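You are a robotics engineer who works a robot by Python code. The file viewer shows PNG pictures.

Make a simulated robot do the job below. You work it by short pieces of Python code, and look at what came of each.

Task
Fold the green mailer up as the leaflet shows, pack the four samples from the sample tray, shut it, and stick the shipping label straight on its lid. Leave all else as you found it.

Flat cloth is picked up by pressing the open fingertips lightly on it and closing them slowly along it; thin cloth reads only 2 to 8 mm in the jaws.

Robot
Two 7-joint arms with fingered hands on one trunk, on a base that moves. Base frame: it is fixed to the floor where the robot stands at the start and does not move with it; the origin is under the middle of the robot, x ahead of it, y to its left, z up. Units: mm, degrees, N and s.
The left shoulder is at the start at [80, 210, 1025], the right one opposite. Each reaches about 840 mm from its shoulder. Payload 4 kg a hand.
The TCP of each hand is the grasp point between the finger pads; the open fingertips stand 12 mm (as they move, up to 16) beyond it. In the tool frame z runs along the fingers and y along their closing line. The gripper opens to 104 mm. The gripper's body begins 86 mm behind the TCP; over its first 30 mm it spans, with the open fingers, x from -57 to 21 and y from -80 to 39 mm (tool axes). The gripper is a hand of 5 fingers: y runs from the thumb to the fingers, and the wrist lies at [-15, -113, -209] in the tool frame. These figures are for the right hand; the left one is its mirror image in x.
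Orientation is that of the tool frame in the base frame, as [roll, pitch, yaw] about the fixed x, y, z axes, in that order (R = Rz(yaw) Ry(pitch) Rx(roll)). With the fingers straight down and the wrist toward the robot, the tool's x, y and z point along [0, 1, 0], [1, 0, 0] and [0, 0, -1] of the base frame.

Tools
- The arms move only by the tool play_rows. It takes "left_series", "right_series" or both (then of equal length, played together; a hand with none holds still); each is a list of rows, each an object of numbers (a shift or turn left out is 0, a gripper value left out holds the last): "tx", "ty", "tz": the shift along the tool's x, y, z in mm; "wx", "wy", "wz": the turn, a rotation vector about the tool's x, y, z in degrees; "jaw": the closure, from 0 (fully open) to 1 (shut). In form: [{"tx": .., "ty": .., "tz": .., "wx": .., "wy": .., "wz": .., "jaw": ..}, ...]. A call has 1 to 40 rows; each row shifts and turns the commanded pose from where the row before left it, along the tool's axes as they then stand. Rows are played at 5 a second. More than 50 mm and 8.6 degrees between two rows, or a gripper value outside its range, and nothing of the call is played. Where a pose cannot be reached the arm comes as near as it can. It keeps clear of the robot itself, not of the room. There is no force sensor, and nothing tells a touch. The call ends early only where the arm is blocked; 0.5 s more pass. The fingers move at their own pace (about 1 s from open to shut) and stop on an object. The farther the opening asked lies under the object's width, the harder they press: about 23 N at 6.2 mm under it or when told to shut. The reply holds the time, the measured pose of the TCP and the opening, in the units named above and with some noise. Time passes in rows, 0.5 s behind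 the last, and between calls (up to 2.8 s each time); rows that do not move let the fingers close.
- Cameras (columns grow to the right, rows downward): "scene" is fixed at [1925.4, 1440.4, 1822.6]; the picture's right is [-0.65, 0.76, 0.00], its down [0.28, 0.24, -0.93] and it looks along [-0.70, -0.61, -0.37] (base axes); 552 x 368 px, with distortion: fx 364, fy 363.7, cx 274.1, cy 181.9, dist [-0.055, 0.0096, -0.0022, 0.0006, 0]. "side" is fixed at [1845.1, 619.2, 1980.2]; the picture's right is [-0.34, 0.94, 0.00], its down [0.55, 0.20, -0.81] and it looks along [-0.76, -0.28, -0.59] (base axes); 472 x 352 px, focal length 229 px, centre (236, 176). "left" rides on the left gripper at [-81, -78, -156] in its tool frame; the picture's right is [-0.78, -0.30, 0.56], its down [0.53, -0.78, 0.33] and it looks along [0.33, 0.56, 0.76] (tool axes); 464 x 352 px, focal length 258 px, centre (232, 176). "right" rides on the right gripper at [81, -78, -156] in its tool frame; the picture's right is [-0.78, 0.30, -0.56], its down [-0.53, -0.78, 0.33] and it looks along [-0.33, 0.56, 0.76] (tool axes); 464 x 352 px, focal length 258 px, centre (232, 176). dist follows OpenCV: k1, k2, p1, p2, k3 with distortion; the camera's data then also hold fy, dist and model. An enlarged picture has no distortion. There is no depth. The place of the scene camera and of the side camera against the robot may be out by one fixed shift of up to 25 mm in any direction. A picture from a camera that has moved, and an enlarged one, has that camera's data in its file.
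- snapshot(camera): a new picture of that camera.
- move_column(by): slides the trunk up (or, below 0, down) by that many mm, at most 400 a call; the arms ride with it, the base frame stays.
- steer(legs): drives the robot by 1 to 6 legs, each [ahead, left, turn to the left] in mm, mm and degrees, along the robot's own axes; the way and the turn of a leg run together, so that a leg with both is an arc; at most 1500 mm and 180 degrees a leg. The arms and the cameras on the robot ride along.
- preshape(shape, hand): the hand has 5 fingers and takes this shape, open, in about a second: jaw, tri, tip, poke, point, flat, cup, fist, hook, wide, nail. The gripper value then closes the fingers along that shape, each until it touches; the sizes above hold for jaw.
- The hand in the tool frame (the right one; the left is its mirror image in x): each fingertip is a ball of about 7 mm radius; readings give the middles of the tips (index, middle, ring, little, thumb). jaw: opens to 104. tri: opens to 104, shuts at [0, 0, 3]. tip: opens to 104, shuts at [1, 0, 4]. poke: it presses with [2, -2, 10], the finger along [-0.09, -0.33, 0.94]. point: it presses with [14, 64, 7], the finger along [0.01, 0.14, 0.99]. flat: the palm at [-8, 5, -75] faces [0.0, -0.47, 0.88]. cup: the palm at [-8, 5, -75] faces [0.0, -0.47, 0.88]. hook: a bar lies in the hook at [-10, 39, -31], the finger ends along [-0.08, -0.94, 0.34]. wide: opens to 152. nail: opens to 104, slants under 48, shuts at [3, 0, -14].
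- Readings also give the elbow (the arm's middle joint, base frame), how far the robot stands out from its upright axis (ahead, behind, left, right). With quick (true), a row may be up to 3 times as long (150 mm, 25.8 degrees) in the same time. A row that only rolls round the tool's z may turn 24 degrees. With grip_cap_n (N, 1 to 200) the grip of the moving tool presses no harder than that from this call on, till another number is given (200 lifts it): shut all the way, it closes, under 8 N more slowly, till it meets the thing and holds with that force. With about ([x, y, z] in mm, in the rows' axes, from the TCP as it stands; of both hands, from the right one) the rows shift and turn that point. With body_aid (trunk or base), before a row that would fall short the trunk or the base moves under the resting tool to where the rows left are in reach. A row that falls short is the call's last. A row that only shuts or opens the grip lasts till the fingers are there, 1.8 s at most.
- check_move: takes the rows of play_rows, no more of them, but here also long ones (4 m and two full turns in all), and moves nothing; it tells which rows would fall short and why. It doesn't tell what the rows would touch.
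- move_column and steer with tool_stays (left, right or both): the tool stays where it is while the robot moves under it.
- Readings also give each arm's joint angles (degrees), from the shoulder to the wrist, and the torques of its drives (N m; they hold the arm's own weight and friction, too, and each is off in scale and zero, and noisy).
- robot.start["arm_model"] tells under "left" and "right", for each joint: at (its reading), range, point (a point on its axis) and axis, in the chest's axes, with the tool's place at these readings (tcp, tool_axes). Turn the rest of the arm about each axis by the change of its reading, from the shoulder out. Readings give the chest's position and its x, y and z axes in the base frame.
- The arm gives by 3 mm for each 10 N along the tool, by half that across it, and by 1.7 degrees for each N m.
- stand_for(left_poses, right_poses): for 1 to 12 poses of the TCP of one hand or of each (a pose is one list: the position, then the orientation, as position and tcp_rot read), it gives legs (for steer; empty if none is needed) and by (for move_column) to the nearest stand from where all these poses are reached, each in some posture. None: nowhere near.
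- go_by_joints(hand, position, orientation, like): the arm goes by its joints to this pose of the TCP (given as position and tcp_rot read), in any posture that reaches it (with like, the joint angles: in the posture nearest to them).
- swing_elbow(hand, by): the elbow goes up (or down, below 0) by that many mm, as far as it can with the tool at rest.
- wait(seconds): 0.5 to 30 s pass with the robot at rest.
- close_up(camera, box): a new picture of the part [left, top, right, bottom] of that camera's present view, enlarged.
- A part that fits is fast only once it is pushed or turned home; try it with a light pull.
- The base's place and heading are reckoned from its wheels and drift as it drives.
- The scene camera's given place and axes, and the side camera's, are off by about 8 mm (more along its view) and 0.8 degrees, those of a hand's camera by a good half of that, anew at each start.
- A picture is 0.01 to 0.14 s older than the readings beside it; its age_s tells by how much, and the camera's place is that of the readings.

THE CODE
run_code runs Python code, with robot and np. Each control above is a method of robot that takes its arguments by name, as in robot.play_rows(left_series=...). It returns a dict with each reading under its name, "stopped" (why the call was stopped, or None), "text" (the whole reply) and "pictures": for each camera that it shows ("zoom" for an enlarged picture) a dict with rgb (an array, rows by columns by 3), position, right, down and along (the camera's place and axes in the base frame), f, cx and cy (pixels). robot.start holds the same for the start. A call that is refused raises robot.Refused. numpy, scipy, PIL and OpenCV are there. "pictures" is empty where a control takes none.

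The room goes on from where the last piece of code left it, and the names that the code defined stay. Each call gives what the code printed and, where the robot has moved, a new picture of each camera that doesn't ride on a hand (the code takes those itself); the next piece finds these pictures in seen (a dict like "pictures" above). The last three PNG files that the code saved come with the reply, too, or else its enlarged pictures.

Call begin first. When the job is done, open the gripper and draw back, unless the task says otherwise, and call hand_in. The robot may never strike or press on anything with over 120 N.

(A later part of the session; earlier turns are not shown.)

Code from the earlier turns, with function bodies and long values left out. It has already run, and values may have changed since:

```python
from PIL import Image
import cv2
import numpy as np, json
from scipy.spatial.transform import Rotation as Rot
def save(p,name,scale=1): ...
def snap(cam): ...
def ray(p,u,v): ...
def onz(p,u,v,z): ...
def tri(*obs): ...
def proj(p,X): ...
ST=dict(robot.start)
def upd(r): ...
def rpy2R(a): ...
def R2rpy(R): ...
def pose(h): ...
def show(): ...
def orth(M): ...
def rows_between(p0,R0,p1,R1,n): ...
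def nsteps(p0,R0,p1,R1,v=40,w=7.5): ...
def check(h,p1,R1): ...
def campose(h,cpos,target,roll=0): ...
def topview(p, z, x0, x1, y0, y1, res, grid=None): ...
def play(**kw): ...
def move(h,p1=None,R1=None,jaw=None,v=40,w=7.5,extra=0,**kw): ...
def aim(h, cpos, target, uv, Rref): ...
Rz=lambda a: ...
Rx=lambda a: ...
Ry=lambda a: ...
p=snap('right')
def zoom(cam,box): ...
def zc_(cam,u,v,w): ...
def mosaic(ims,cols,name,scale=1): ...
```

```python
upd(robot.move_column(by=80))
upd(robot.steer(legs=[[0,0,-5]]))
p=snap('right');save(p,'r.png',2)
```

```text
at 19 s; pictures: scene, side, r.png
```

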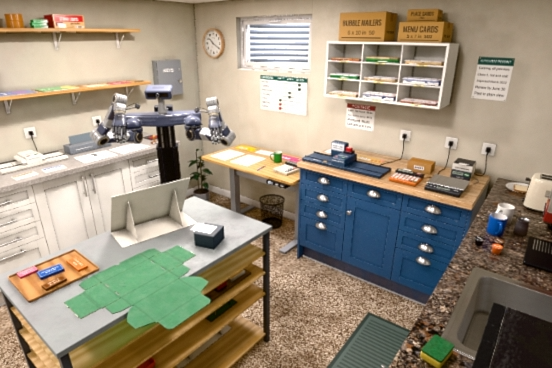

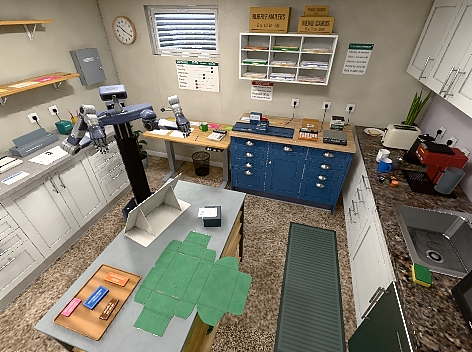

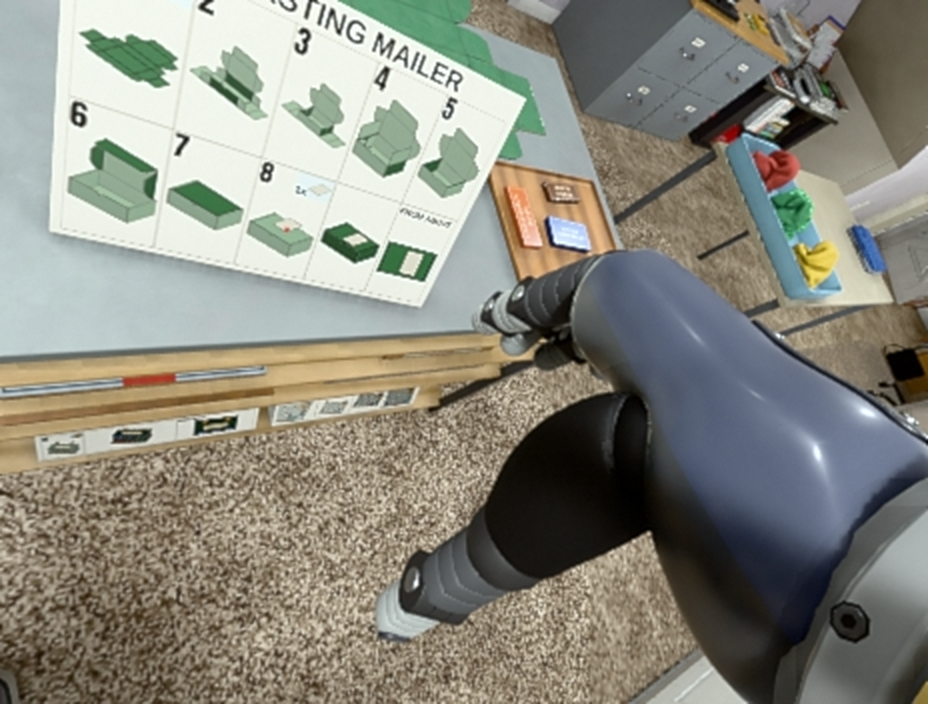

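```python
zl=zc_('right',203,130,50);save(zl,'a.png',2)
zt=zc_('right',275,108,78);save(zt,'b.png',2)
z3=zc_('right',100,30,140);save(z3,'c.png',2)
```

```text
at 19 s; pictures: a.png, b.png, c.png
```

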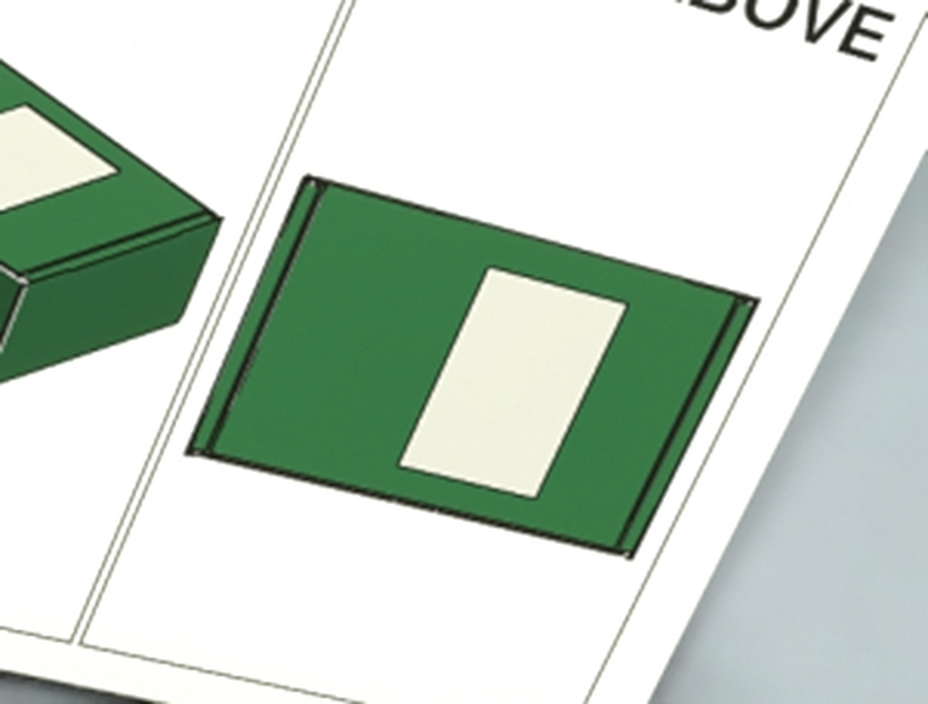

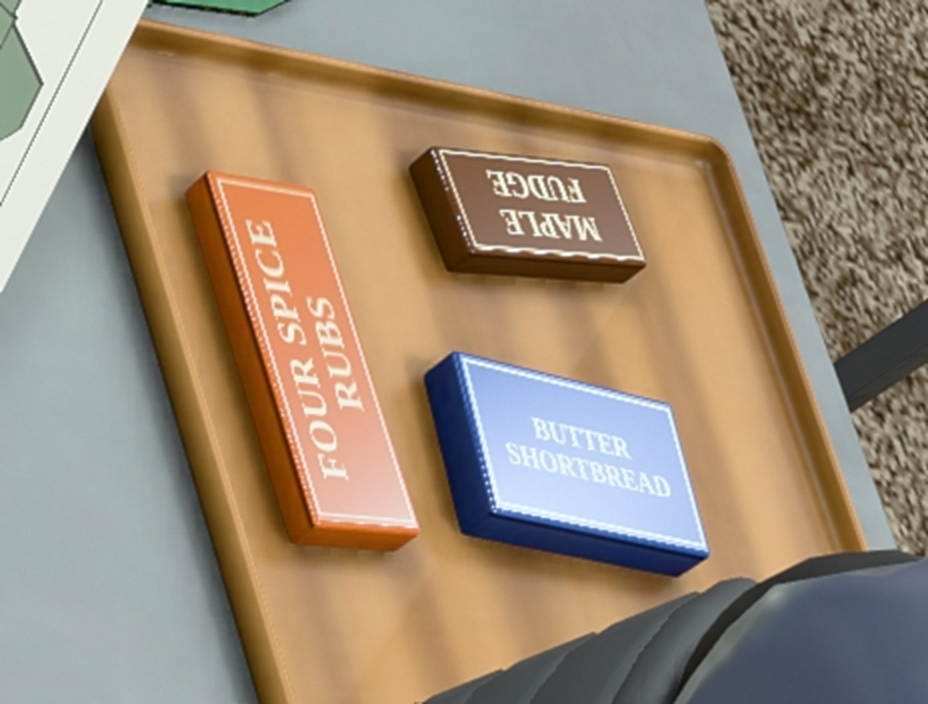

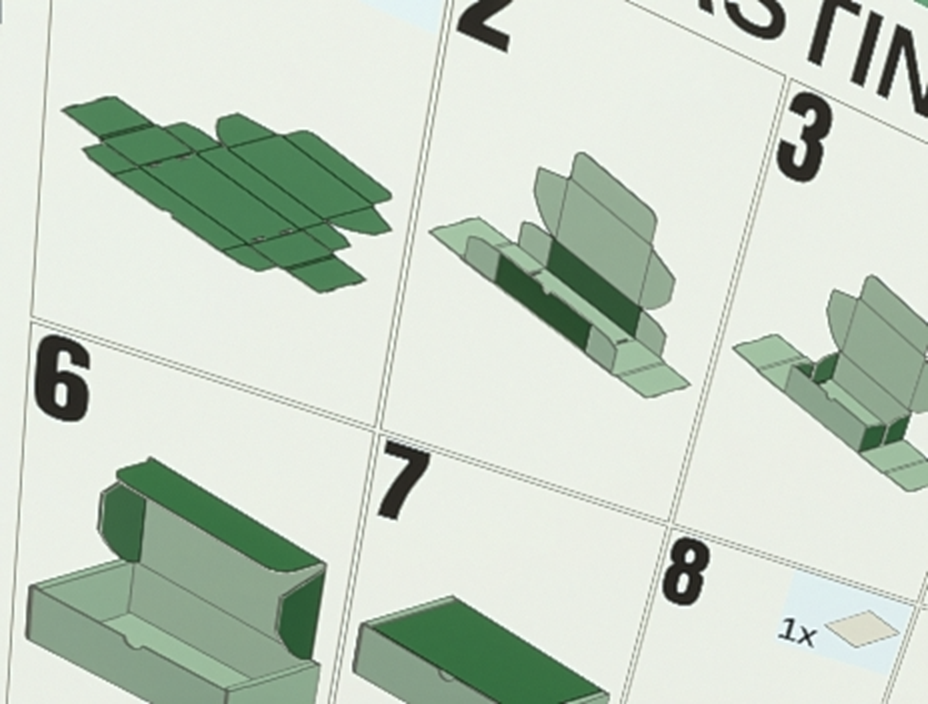

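```python
Hm=cv2.getPerspectiveTransform(np.float32([(305,177),(760,299),(632,558),(187,453)]),np.float32([(-.5,.5),(.5,.5),(.5,-.5),(-.5,-.5)]))
print(np.round(cv2.perspectiveTransform(np.float32([[(488,267),(628,303),(537,499),(399,465),(328,184),(738,295)]]),Hm),3).tolist())
def legto(x,y,hd=None):
    X,Y,H=ST['robot x, y, heading']
    d=Rz(-H)@np.array([x-X,y-Y,0])
    if np.hypot(d[0],d[1])>3: upd(robot.steer(legs=[[float(d[0]),float(d[1]),0]]))
    if hd is not None: turnto(hd)
def turnto(hd):
    a=(hd-ST['robot x, y, heading'][2]+180)%360-180
    if abs(a)>0.3: upd(robot.steer(legs=[[0,0,float(a)]]))
upd(robot.move_column(by=120))
turnto(0)
legto(130,-900)
legto(100,0)
legto(100,680,-87)
show()
```

```text
[[[-0.0729999989271164, 0.36800000071525574], [0.2370000034570694, 0.3709999918937683], [0.24199999868869781, -0.3709999918937683], [-0.07100000232458115, -0.36800000071525574], [-0.45100000500679016, 0.4970000088214874], [0.45100000500679016, 0.49399998784065247]]]
left [431.6, 168.6, 1346.7] [179.9, 0.0, 2.1] w 103.6 J [46.3, 94.1, -28.2, 83.4, 61.3, -117.6, 18.8] elb [536.5, 412.9, 1296.0]
right [-85.7, 147.2, 1385.9] [179.8, 0.0, 2.1] w 103.8 J [34.5, 106.2, -36.5, 81.0, 67.0, -117.6, 36.3] elb [-283.3, 347.9, 1364.0]
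base [94.3, 679.8, -87.8] chest [95.7, 653.0, 1295.2] t 40.4
at 40 s; pictures: scene, side
```

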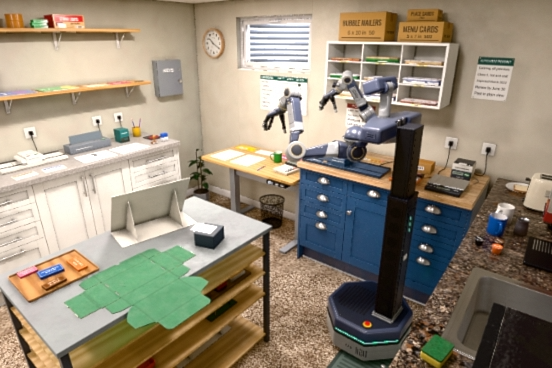

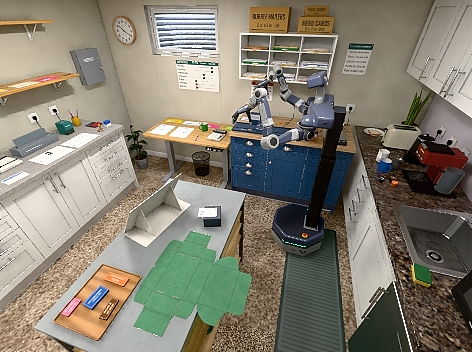

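```python
print(ST['chest axes'],ST['stands out'],ST['trunk travel left (down, up)'])
z=zc_('scene',370,310,140);save(z,'a.png',1.5)
z=zc_('side',300,230,110);save(z,'b.png',1.5)
```

```text
[[0.0364, -0.9992, -0.0176], [0.9993, 0.0364, -0.0008], [0.0014, -0.0175, 0.9998]] [599.0, 269.0, 507.0, 461.0] [-668.0, 172.0]
at 40 s; pictures: a.png, b.png
```

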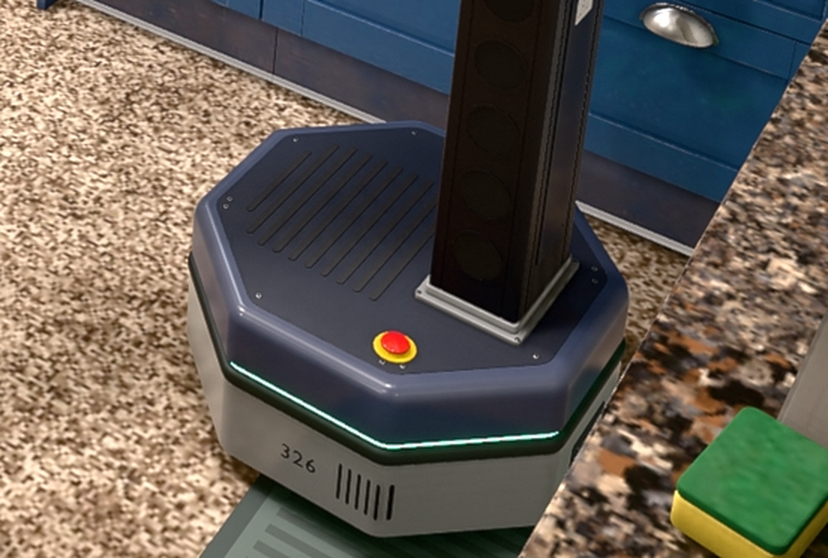

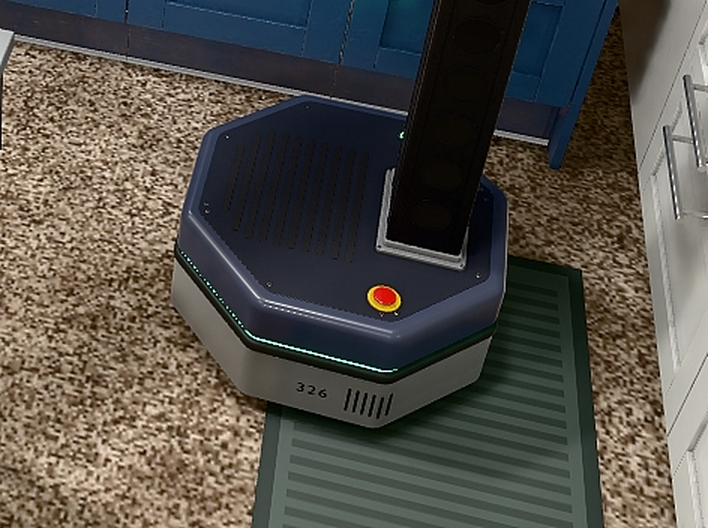

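```python
legto(1270,730,-87.3)
show();print(ST['chest axes'])
pl=snap('left');pr=snap('right');save(pl,'l.png',2);save(pr,'r.png',2)
```

```text
left [1585.5, 226.3, 1347.1] [-180.0, 0.0, 2.7] w 103.6 J [44.6, 94.5, -29.6, 82.1, 60.3, -116.9, 19.2] elb [1681.2, 461.5, 1299.3]
right [1066.9, 199.6, 1386.0] [179.8, 0.2, 2.6] w 103.8 J [35.1, 105.3, -36.8, 79.6, 66.3, -116.4, 34.3] elb [866.8, 402.5, 1360.2]
base [1242.5, 727.4, -87.2] chest [1251.3, 718.6, 1293.1] t 47.2
[[0.0459, -0.9989, -0.0101], [0.9989, 0.046, -0.008], [0.0084, -0.0097, 0.9999]]
at 47 s; pictures: scene, side, l.png, r.png
```

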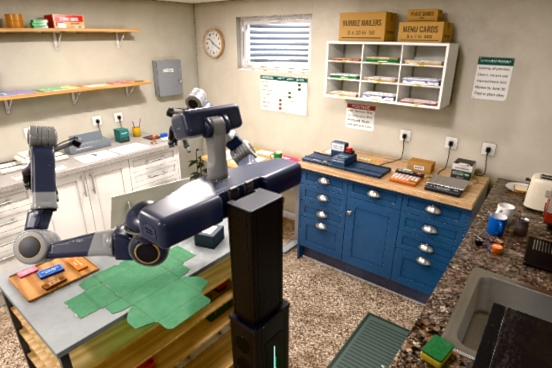

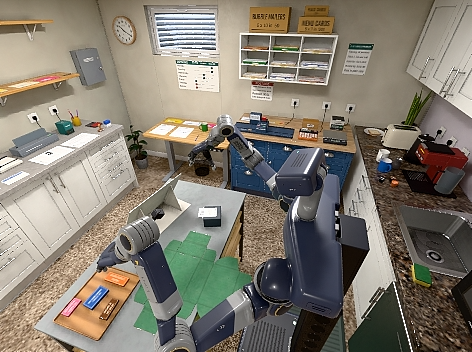

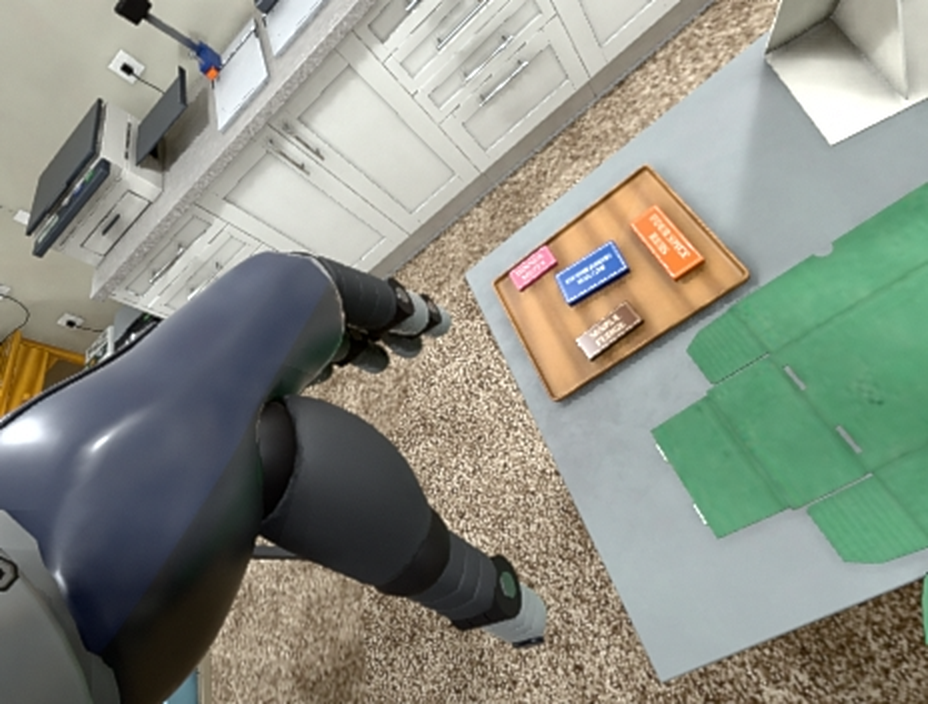

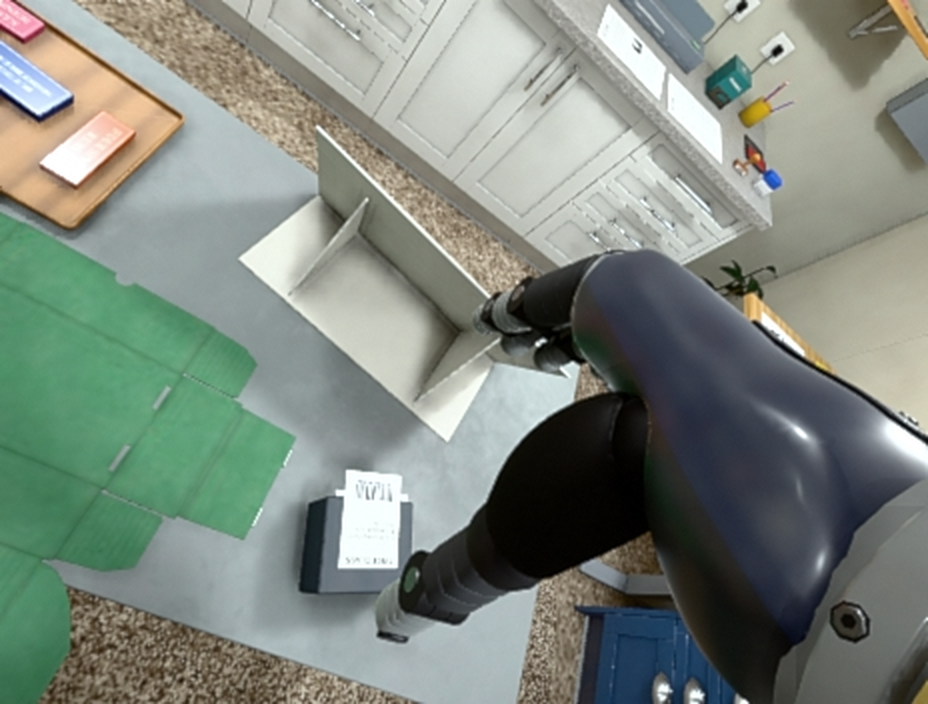

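```python
z1=zc_('right',180,265,100);save(z1,'a.png',2)
z2=zc_('right',100,220,140);save(z2,'b.png',2)
z3=zc_('left',390,220,148);save(z3,'c.png',2)
```

```text
at 47 s; pictures: a.png, b.png, c.png
```

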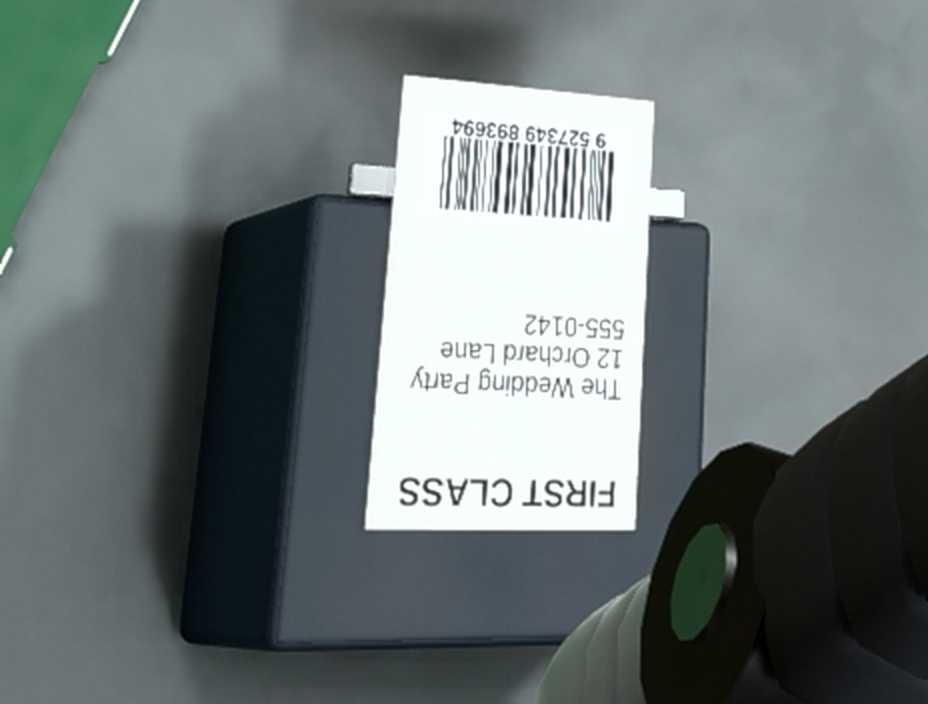

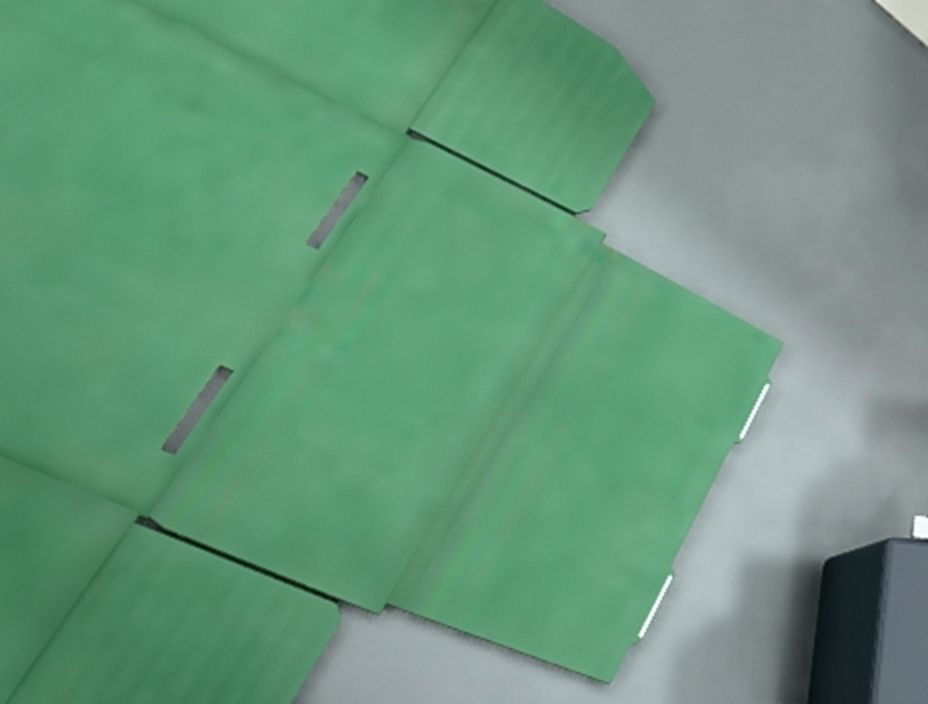

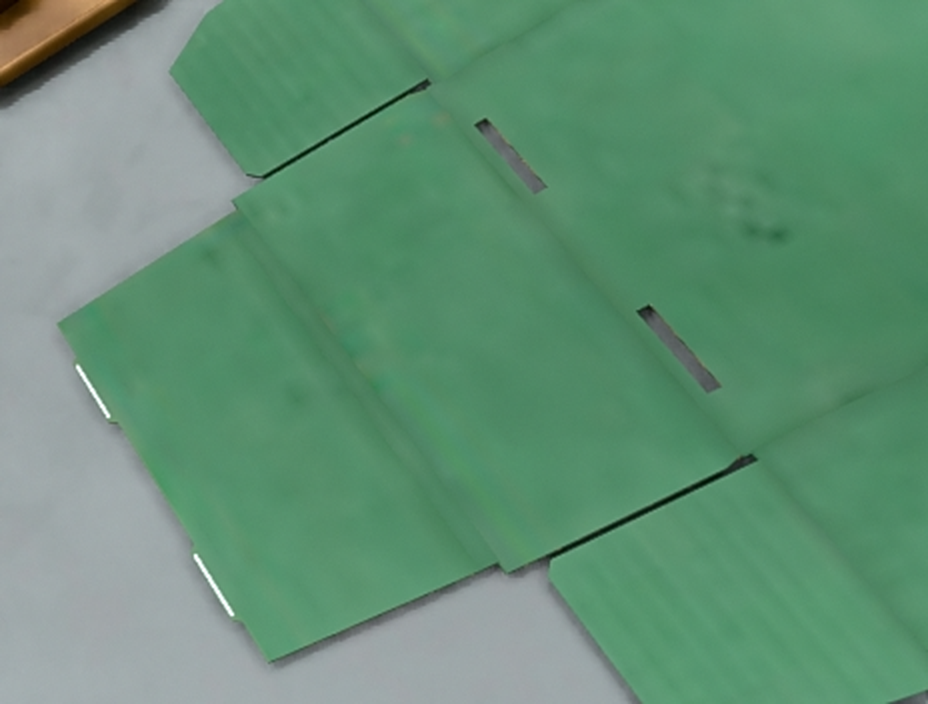

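```python
AM=robot.start['arm_model']
def fk(h,q):
    m=AM[h];T=np.eye(4);pts=[];axs=[]
    for i in range(7):
        a=np.array(m['axis'][i]);a=a/np.linalg.norm(a);pt=np.array(m['point'][i])
        pts.append(T[:3,:3]@pt+T[:3,3]);axs.append(T[:3,:3]@a)
        R=Rot.from_rotvec(a*np.radians(q[i]-m['at'][i])).as_matrix()
        Ti=np.eye(4);Ti[:3,:3]=R;Ti[:3,3]=pt-R@pt
        T=T@Ti
    return T[:3,:3]@np.array(m['tcp'])+T[:3,3],T[:3,:3]@orth(np.array(m['tool_axes']).T),np.array(pts),np.array(axs)
def chest(): return np.array(ST['chest position'],float),orth(np.array(ST['chest axes']).T)
for h in('left','right'):
    c,C=chest();p,R,pts,axs=fk(h,ST[h+'_joint angles'])
    print(c+C@p,ST[h+'_position'],R2rpy(C@R))
    p,R,pts,axs=fk(h,np.zeros(7));print('zero',p,pts,np.round(axs,2).tolist(),np.round(R.T,2).tolist())
print(tri((pl,749/2,274/2),(pr,72/2,229/2)))
print(tri((pl,648/2,166/2),(pr,185/2,120/2)))
print(tri((pl,832/2,144/2),(pr,239/2,259/2)))
print(tri((pl,823/2,254/2),(pr,123/2,283/2)))
Image.fromarray(np.maximum(topview(pl,832,700,1800,-450,500,1.1,100),0)).save('a.png')
Image.fromarray(np.maximum(topview(pr,832,700,1800,-450,500,1.1,100),0)).save('b.png')
```

```text
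[1584.3  229.  1346.7] [1585.5, 226.3, 1347.1] [179.9  -0.    2.7]
zero [  44.1  195.  -835. ] [[  76.8  209.7   70.4]
 [  77.   209.7    0.4]
 [  77.3  209.7  -89.6]
 [  57.9  209.7 -299.6]
 [  78.2  209.8 -395.5]
 [  78.7  209.9 -599.5]
 [  79.   209.9 -669.5]] [[-0.0, -0.0, 1.0], [-0.0, -1.0, -0.0], [-0.0, -0.0, 1.0], [0.0, -1.0, -0.0], [-0.0, -0.0, 1.0], [0.0, -1.0, -0.0], [-0.0, -0.0, 1.0]] [[-0.0, 1.0, 0.0], [0.8, 0.0, -0.6], [-0.6, 0.0, -0.8]]
[1066.   203.5 1387.3] [1066.9, 199.6, 1386.0] [179.6   0.2   2.7]
zero [  44.2 -195.  -835.1] [[  76.8 -210.3   70.3]
 [  77.  -210.3    0.3]
 [  77.3 -210.3  -89.7]
 [  57.9 -210.2 -299.7]
 [  78.1 -210.2 -395.7]
 [  78.7 -210.  -599.7]
 [  78.9 -210.  -669.7]] [[0.0, 0.0, -1.0], [-0.0, -1.0, -0.0], [0.0, 0.0, -1.0], [-0.0, -1.0, -0.0], [0.0, 0.0, -1.0], [-0.0, -1.0, -0.0], [0.0, 0.0, -1.0]] [[0.0, 1.0, 0.0], [0.8, 0.0, -0.6], [-0.6, 0.0, -0.8]]
(array([1403. ,  -33. ,  844.4]), [0.5, 0.5])
(array([1421.5, -274. ,  846.3]), [0.1, 0.1])
(array([1240.8, -135.2,  842.4]), [0.3, 0.3])
(array([1324.8,  -15.9,  829.1]), [0.4, 0.4])
at 47 s; pictures: a.png, b.png
```

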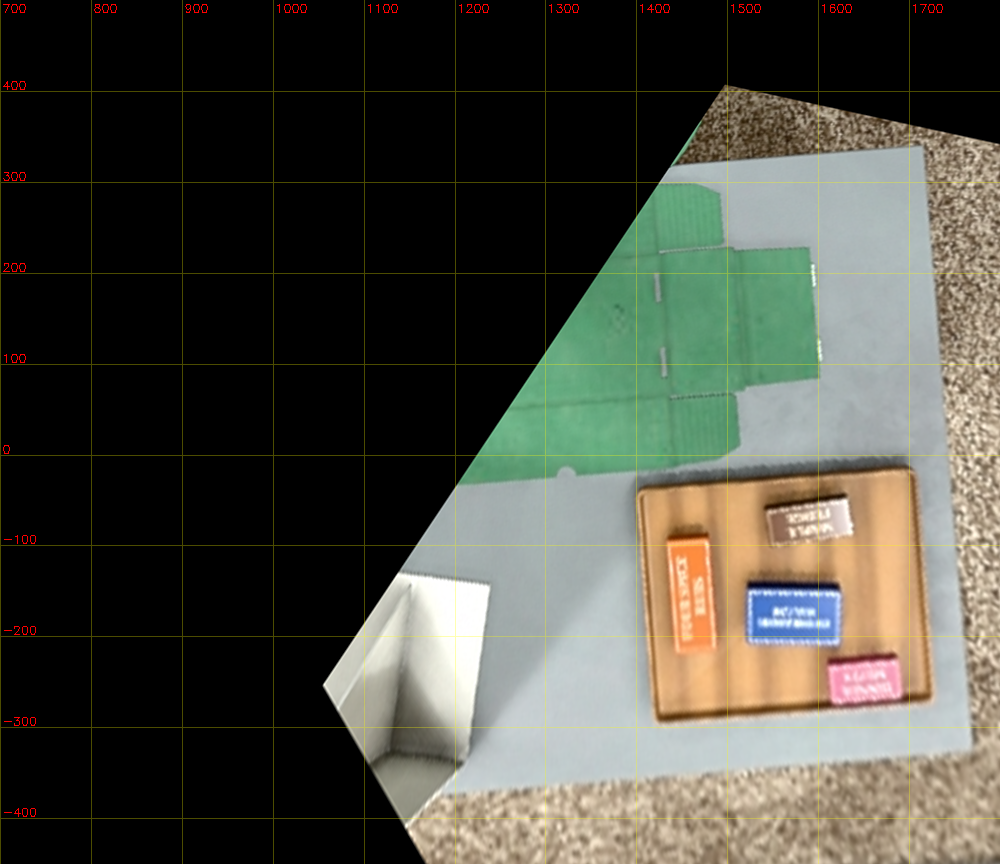

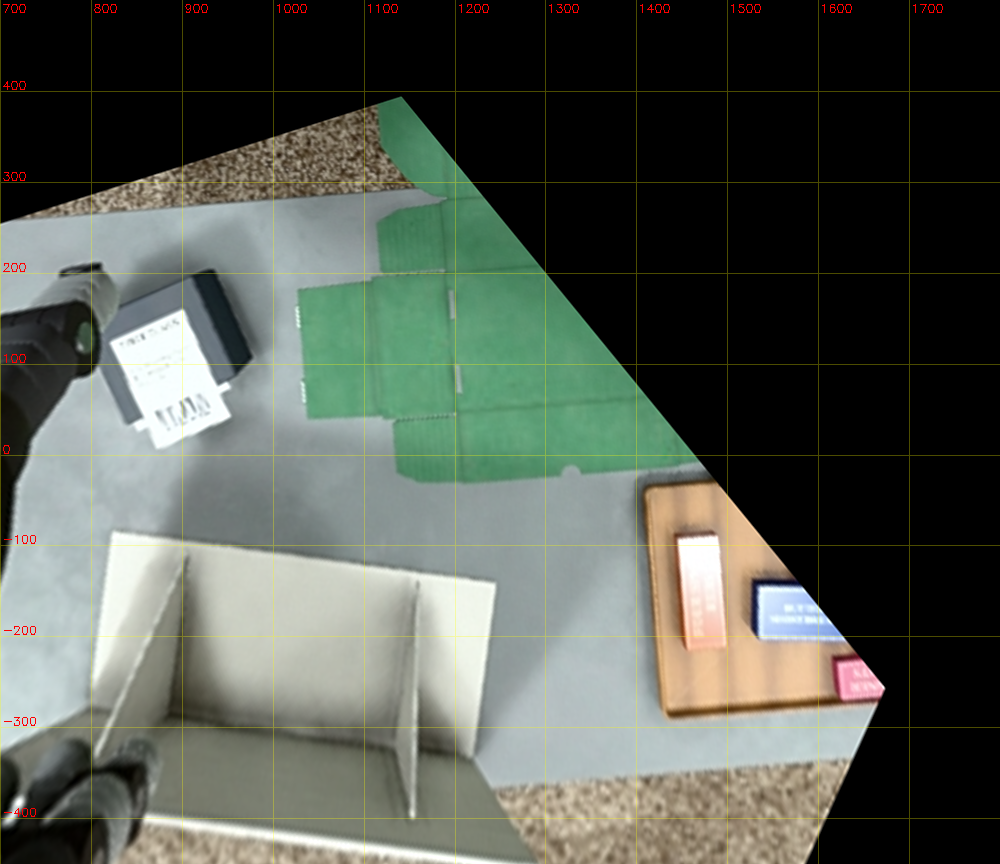

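```python
WO=np.array([1298,305.6,829.]);WR=Rz(-85.3)
def w2b(p): return WO+WR@np.array(p,float)
def b2w(p): return WR.T@(np.array(p,float)-WO)
def pose(h): return b2w(ST[h+'_position']),WR.T@rpy2R(ST[h+'_tcp_rot'])
def chest(): return b2w(ST['chest position']),WR.T@orth(np.array(ST['chest axes']).T)
def picW(p):
    q=dict(p);q['position']=b2w(p['position'])
    for k in('right','down','along'):q[k]=WR.T@np.array(p[k])
    return q
def snap(cam):
    r=robot.snapshot(camera=cam);p=picW(r['pictures'][cam]);p['cam']=cam;return p
def zoom(cam,box):
    p=picW(robot.close_up(camera=cam,box=[float(b) for b in box])['pictures']['zoom']);p['cam']=cam;return p
R_DOWN=np.array([[0,1,0],[1,0,0],[0,0,-1.]]).T
def ori(yaw=0,pitch=0,roll=0):
    # yaw about W z (left +); pitch: fingers swing from down toward the tool's +y (forward); roll about the hand's forward axis
    return Rz(yaw)@Rx(roll)@Ry(-pitch)@R_DOWN
def ik(h,p,R,q0,ch=None,iters=80):
    c,C=ch if ch is not None else chest()
    p=C.T@(np.array(p,float)-c);R=C.T@R
    q=np.array(q0,float);lo,hi=np.array(AM[h]['range']).T
    for it in range(iters):
        P,Rr,pts,axs=fk(h,q)
        e=np.r_[(p-P)/300,Rot.from_matrix(R@Rr.T).as_rotvec()]
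        J=np.r_[np.cross(axs,P-pts).T/300,axs.T]
        Ji=J.T@np.linalg.inv(J@J.T+1e-3*np.eye(6))
        s=(q-(lo+hi)/2)/((hi-lo)/2);g=-np.sign(s)*np.abs(s)**5*0.3*(it<iters-15)
        dq=Ji@e+(np.eye(7)-Ji@J)@g
        dq*=min(1,0.4/max(1e-9,np.abs(dq).max()))
        q=np.clip(q+np.degrees(dq),lo,hi)
    P,Rr,pts,axs=fk(h,q)
    err=np.linalg.norm(p-P)+5*np.degrees(np.linalg.norm(Rot.from_matrix(R@Rr.T).as_rotvec()))
    return q,err,np.min(np.minimum(q-lo,hi-q)),c+pts@C.T
def show():
    for h in('left','right'):
        p,R=pose(h)
        print(h,p,'y',np.round(R[:,1],2).tolist(),'z',np.round(R[:,2],2).tolist(),'w',ST[h+'_grip_width'],'J',ST[h+'_joint angles'],'elb',b2w(ST[h+'_elbow']))
    print('base',ST['robot x, y, heading'],'chestW',chest()[0],'t',ST['time_s'])
show()
rng=np.random.default_rng(0)
def iks(h,p,R,n=8,ch=None):
    lo,hi=np.array(AM[h]['range']).T;out=[]
    for k in range(n):
        q0=np.array(ST[h+'_joint angles']) if k==0 else lo+(hi-lo)*(0.15+0.7*rng.random(7))
        q,e,m,pts=ik(h,p,R,q0,ch)
        if e<2 and not any(np.abs(q-o[0]).max()<20 for o in out):out.append((q,m,pts[3]))
    return out
for yaw in(-90,-45,0,45):
    print('yaw',yaw)
    for o in iks('left',[150,120,60],ori(yaw)):print('  ',o)
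```

```text
left [102.6 280.  518.1] y [1.0, -0.03, -0.0] z [-0.0, 0.0, -1.0] w 103.6 J [44.6, 94.5, -29.6, 82.1, 60.3, -116.9, 19.2] elb [-124.   394.7  470.3]
right [  86.7 -239.   557. ] y [1.0, -0.04, 0.0] z [0.0, -0.0, -1.0] w 103.8 J [35.1, 105.3, -36.8, 79.6, 66.3, -116.4, 34.3] elb [-131.9 -421.8  531.2]
base [1242.5, 727.4, -87.2] chestW [-415.4  -12.7  464.1] t 47.2
yaw -90
   (array([ 29.2,  56.5, -63. ,  47.3,  84.6, -76.9, -82.2]), np.float64(38.07929675400864), array([-122.3,  320.5,  286.3]))
   (array([ 32.1,  66.4, -88.1,  47.3, -71.3,  66.7,  96.5]), np.float64(45.281636997028166), array([-104.1,  348. ,  338.7]))
   (array([ -18.6,   65.4,   85.6,   47.3,  -36.7,  -94.8, -120.9]), np.float64(20.237357004490377), array([-84.3,  78.6, 334.8]))
   (array([ 22. ,  49.5, -37.9,  47.3,  64.2, -85.6, -84.7]), np.float64(29.381946929151525), array([-131.8,  278.4,  253.2]))
yaw -45
   (array([ 40.6,  41.1, -62.4,  74.1,  51.9, -61.4, -28.4]), np.float64(53.56332404913503), array([-194.8,  324.6,  227.9]))
   (array([ 13.2,  28.7, -13. ,  74.1,  31.3, -74.6, -44.2]), np.float64(40.37903739536557), array([-209. ,  221. ,  188.6]))
   (array([  27.7,   94.8, -143.6,   74.1,  -11.3,    8. ,  119.1]), np.float64(3.373899109277403), array([-67.6, 334. , 500. ]))
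   (array([  33.6,   35. ,  -47. ,   74.1, -135.6,   67. ,  146.1]), np.float64(25.85408607430867), array([-203.1,  288.8,  207. ]))
yaw 0
   (array([ 35.6,  33.8, -64. ,  84. ,  10.1, -67.2,  33.6]), np.float64(47.76632854331845), array([-209.8,  295.3,  206.2]))
   (array([-55.4,  49.5,  86.8,  84. , -31. , -55.2, -32.1]), np.float64(51.59874411992772), array([-226.8,   -9.9,  267.3]))
   (array([-19.7,  21.7,  17.3,  84. ,  -9.5, -67.4,   4.1]), np.float64(47.627906705657864), array([-248.7,  151.9,  176. ]))
yaw 45
   (array([ 14.7,  38.7, -55.5,  73.1,  -6.3, -91.9,  82. ]), np.float64(23.108699376163983), array([-162.2,  247.5,  219. ]))
   (array([-48.8,  37.2,  51.7,  73.1, -56.5, -71.6,  49.5]), np.float64(43.35989410968847), array([-236.7,   49.1,  216.1]))
   (array([-56.9,  47.9,  73.9,  73. , -70.4, -60.9,  43.7]), np.float64(50.09962858428955), array([-236.1,   -4.9,  257.6]))
   (array([  0.4,  31.2, -28.7,  73.1, -21.4, -89.2,  71.3]), np.float64(25.75501275147471), array([-192.3,  197.5,  195.3]))
   (array([ -53.3,   79.7,  117.7,   73. ,   61.6,   29.1, -132.9]), np.float64(29.254819010774355), array([-177.2,  -60.5,  418.2]))
at 47 s; pictures: none, as the robot has not moved
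```

```python
CMD={}
def sync(h=None):
    for k in([h] if h else['left','right']):CMD[k]=pose(k)
sync()
from scipy.spatial.transform import Slerp
def angd(R0,R1): return np.degrees(np.linalg.norm(Rot.from_matrix(R0.T@R1).as_rotvec()))
def interp(a,b,n):
    rv=Rot.from_matrix(a[1].T@b[1]).as_rotvec()
    return [(a[0]+(b[0]-a[0])*(i+1)/n,a[1]@Rot.from_rotvec(rv*(i+1)/n).as_matrix()) for i in range(n)]
def torows(a,seq,jaws=None):
    rows=[]
    for i,b in enumerate(seq):
        d=a[1].T@(b[0]-a[0]);w=np.degrees(Rot.from_matrix(a[1].T@b[1]).as_rotvec())
        r=dict(tx=float(d[0]),ty=float(d[1]),tz=float(d[2]),wx=float(w[0]),wy=float(w[1]),wz=float(w[2]))
        if jaws is not None and jaws[i] is not None:r['jaw']=float(np.clip(jaws[i],0,1))
        rows.append(r);a=b
    return rows
def plan(paths,v=35,w=7,jaw=None):
    # paths: {hand:[(p,R[,jaw]),...]} equal numbers of waypoints
    seqs={h:[] for h in paths};js={h:[] for h in paths};cur={h:CMD[h] for h in paths}
    K=max(len(x) for x in paths.values())
    for k in range(K):
        tg={};jj={}
        for h,ws in paths.items():
            wp=ws[min(k,len(ws)-1)]
            tg[h]=(cur[h][0] if wp[0] is None else np.array(wp[0],float),cur[h][1] if (len(wp)<2 or wp[1] is None) else wp[1])
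            jj[h]=wp[2] if len(wp)>2 else None
        n=max(nsteps(*cur[h],*tg[h],v,w) for h in paths)
        for h in paths:
            seqs[h]+=interp(cur[h],tg[h],n);js[h]+=[jj[h]]*n;cur[h]=tg[h]
    return seqs,js
def go(left=None,right=None,v=35,w=7,chk=False,quiet=False,**kw):
    paths={h:([x] if isinstance(x,tuple) else x) for h,x in(('left',left),('right',right)) if x is not None}
    seqs,js=plan(paths,v,w)
    rows={h:torows(CMD[h],seqs[h],js[h]) for h in paths}
    N=len(next(iter(rows.values())))
    if chk:
        if N>40:
            seqs,js=plan(paths,1000,60);rows={h:torows(CMD[h],seqs[h]) for h in paths}
        t=robot.check_move(**{h+'_series':rows[h][:40] for h in paths})['text']
        print('\n'.join(l for l in t.split('\n') if 'fingertips' not in l));return
    for i in range(0,N,40):
        r=upd(robot.play_rows(**{h+'_series':rows[h][i:i+40] for h in paths},**kw))
        if r.get('stopped'):
            print(r['text'][:600]);sync();return False
        for h in paths:CMD[h]=seqs[h][min(i+40,N)-1]
    if not quiet:
        for h in paths:
            p,R=pose(h);print(h,'at',p,'dev',p-CMD[h][0],'ang',round(angd(R,CMD[h][1]),1),'w',ST[h+'_grip_width'],'J',np.round(ST[h+'_joint angles']).astype(int).tolist())
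    return True
go(left=([150,230,220],ori(-10)),right=([150,-230,220],ori(10)),chk=True)
go(left=([150,230,220],ori(-10)),right=([150,-230,220],ori(10)))
pl=snap('left');pr=snap('right');save(pl,'l.png',2);save(pr,'r.png',2)
```

```text
every row is in reach
left at [148.6 229.7 221.5] dev [-1.4 -0.3  1.5] ang 0.2 w 103.6 J [55, 60, -66, 95, 47, -78, 17]
right at [ 149.3 -230.9  217.5] dev [-0.7 -0.9 -2.5] ang 0.3 w 103.8 J [48, 66, -73, 92, 50, -72, 25]
at 50 s; pictures: scene, side, l.png, r.png
```

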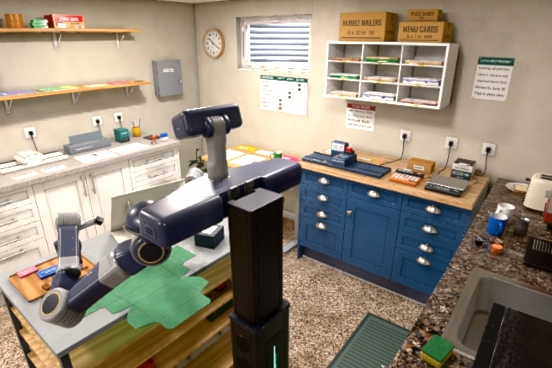

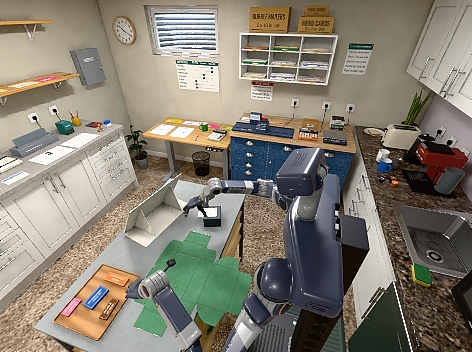

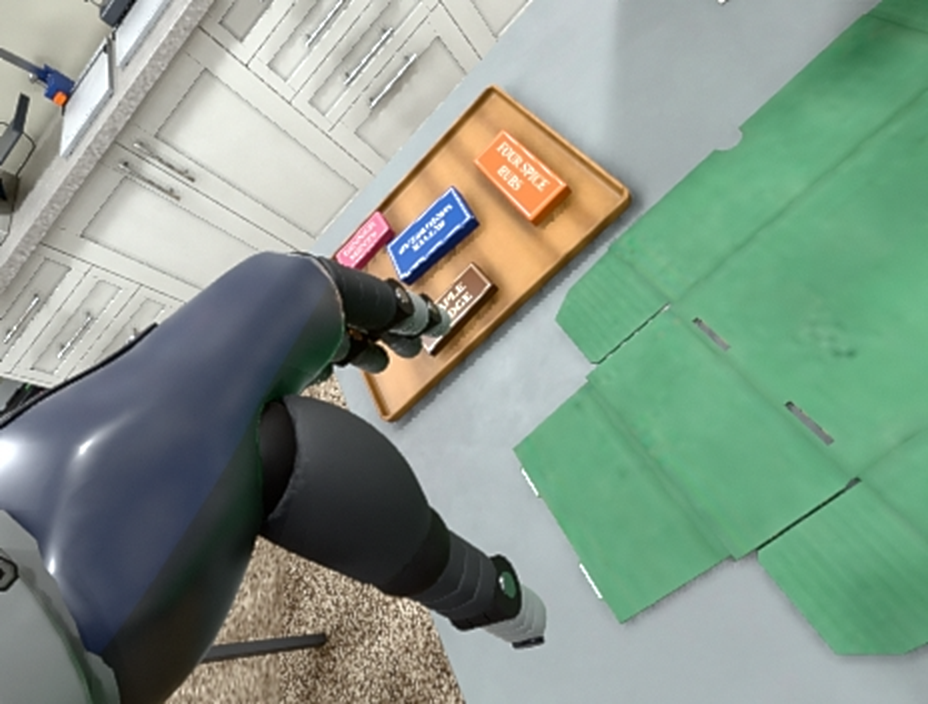

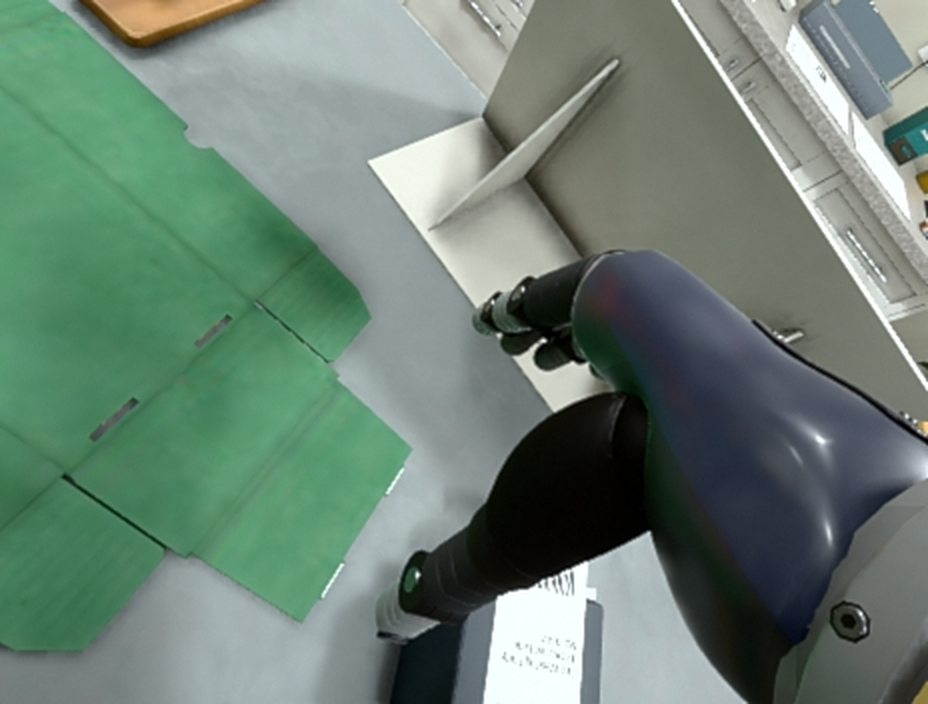

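```python
CAL=[]
def snapT(h):
    p=snap(h);p['tool']=pose(h);return p
def both():
    a,b=snapT('left'),snapT('right');CAL.extend([a,b]);return a,b
both()
for (X,Y,Z,yaw,pit,rol) in[(100,180,250,-40,0,0),(60,200,200,-75,0,0),(150,170,130,-50,25,0),(30,150,200,0,-10,0),(-60,150,250,-20,-20,-10),(120,200,300,-30,-10,-20),(0,220,130,-30,20,0)]:
    go(left=([X,Y,Z],ori(yaw,pit,rol)),right=([X,-Y,Z],ori(-yaw,pit,-rol)),v=45,w=8)
    both()
mosaic(CAL[0::2],3,'a.png');mosaic(CAL[1::2],3,'b.png')
```

```text
left at [ 99.3 178.7 248.4] dev [-0.7 -1.3 -1.6] ang 0.4 w 103.6 J [56, 62, -64, 100, 68, -80, -7]
right at [  98.3 -180.1  249.5] dev [-1.7 -0.1 -0.5] ang 0.6 w 103.8 J [49, 68, -71, 97, 70, -73, -2]
left at [ 58.9 198.6 199.3] dev [-1.1 -1.4 -0.7] ang 0.2 w 103.6 J [61, 58, -66, 90, 86, -88, -52]
right at [  59.2 -202.2  199.2] dev [-0.8 -2.2 -0.8] ang 0.3 w 103.8 J [53, 63, -72, 89, 89, -80, -49]
left at [148.2 169.4 132. ] dev [-1.8 -0.6  2. ] ang 0.2 w 103.6 J [61, 37, -62, 80, 82, -58, -60]
right at [ 149.7 -170.2  130. ] dev [-0.3 -0.2  0. ] ang 0.2 w 103.8 J [53, 41, -68, 78, 85, -50, -56]
left at [ 29.  147.9 199.4] dev [-1.  -2.1 -0.6] ang 0.4 w 103.6 J [46, 45, -65, 116, 30, -105, 39]
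right at [  29.  -150.5  200.4] dev [-1.  -0.5  0.4] ang 0.4 w 103.8 J [37, 51, -68, 111, 33, -102, 47]
left at [-60.  150.1 249.1] dev [-0.   0.1 -0.9] ang 0.3 w 103.6 J [60, 60, -66, 122, 72, -105, 34]
right at [ -60.9 -149.6  248. ] dev [-0.9  0.4 -2. ] ang 0.3 w 103.8 J [48, 62, -67, 119, 70, -102, 38]
left at [120.4 198.4 298.7] dev [ 0.4 -1.6 -1.3] ang 0.4 w 103.6 J [49, 73, -55, 76, 85, -93, -1]
right at [ 120.  -201.1  297.7] dev [ 0.  -1.1 -2.3] ang 0.2 w 103.8 J [39, 72, -53, 74, 82, -92, 0]
left at [  0.1 217.5 128.3] dev [ 0.1 -2.5 -1.7] ang 0.2 w 103.6 J [106, -14, -61, 116, 42, -90, -68]
right at [   0.1 -221.1  128.6] dev [ 0.1 -1.1 -1.4] ang 0.2 w 103.8 J [98, -18, -62, 116, 38, -86, -67]
at 65 s; pictures: scene, side, a.png, b.png
```

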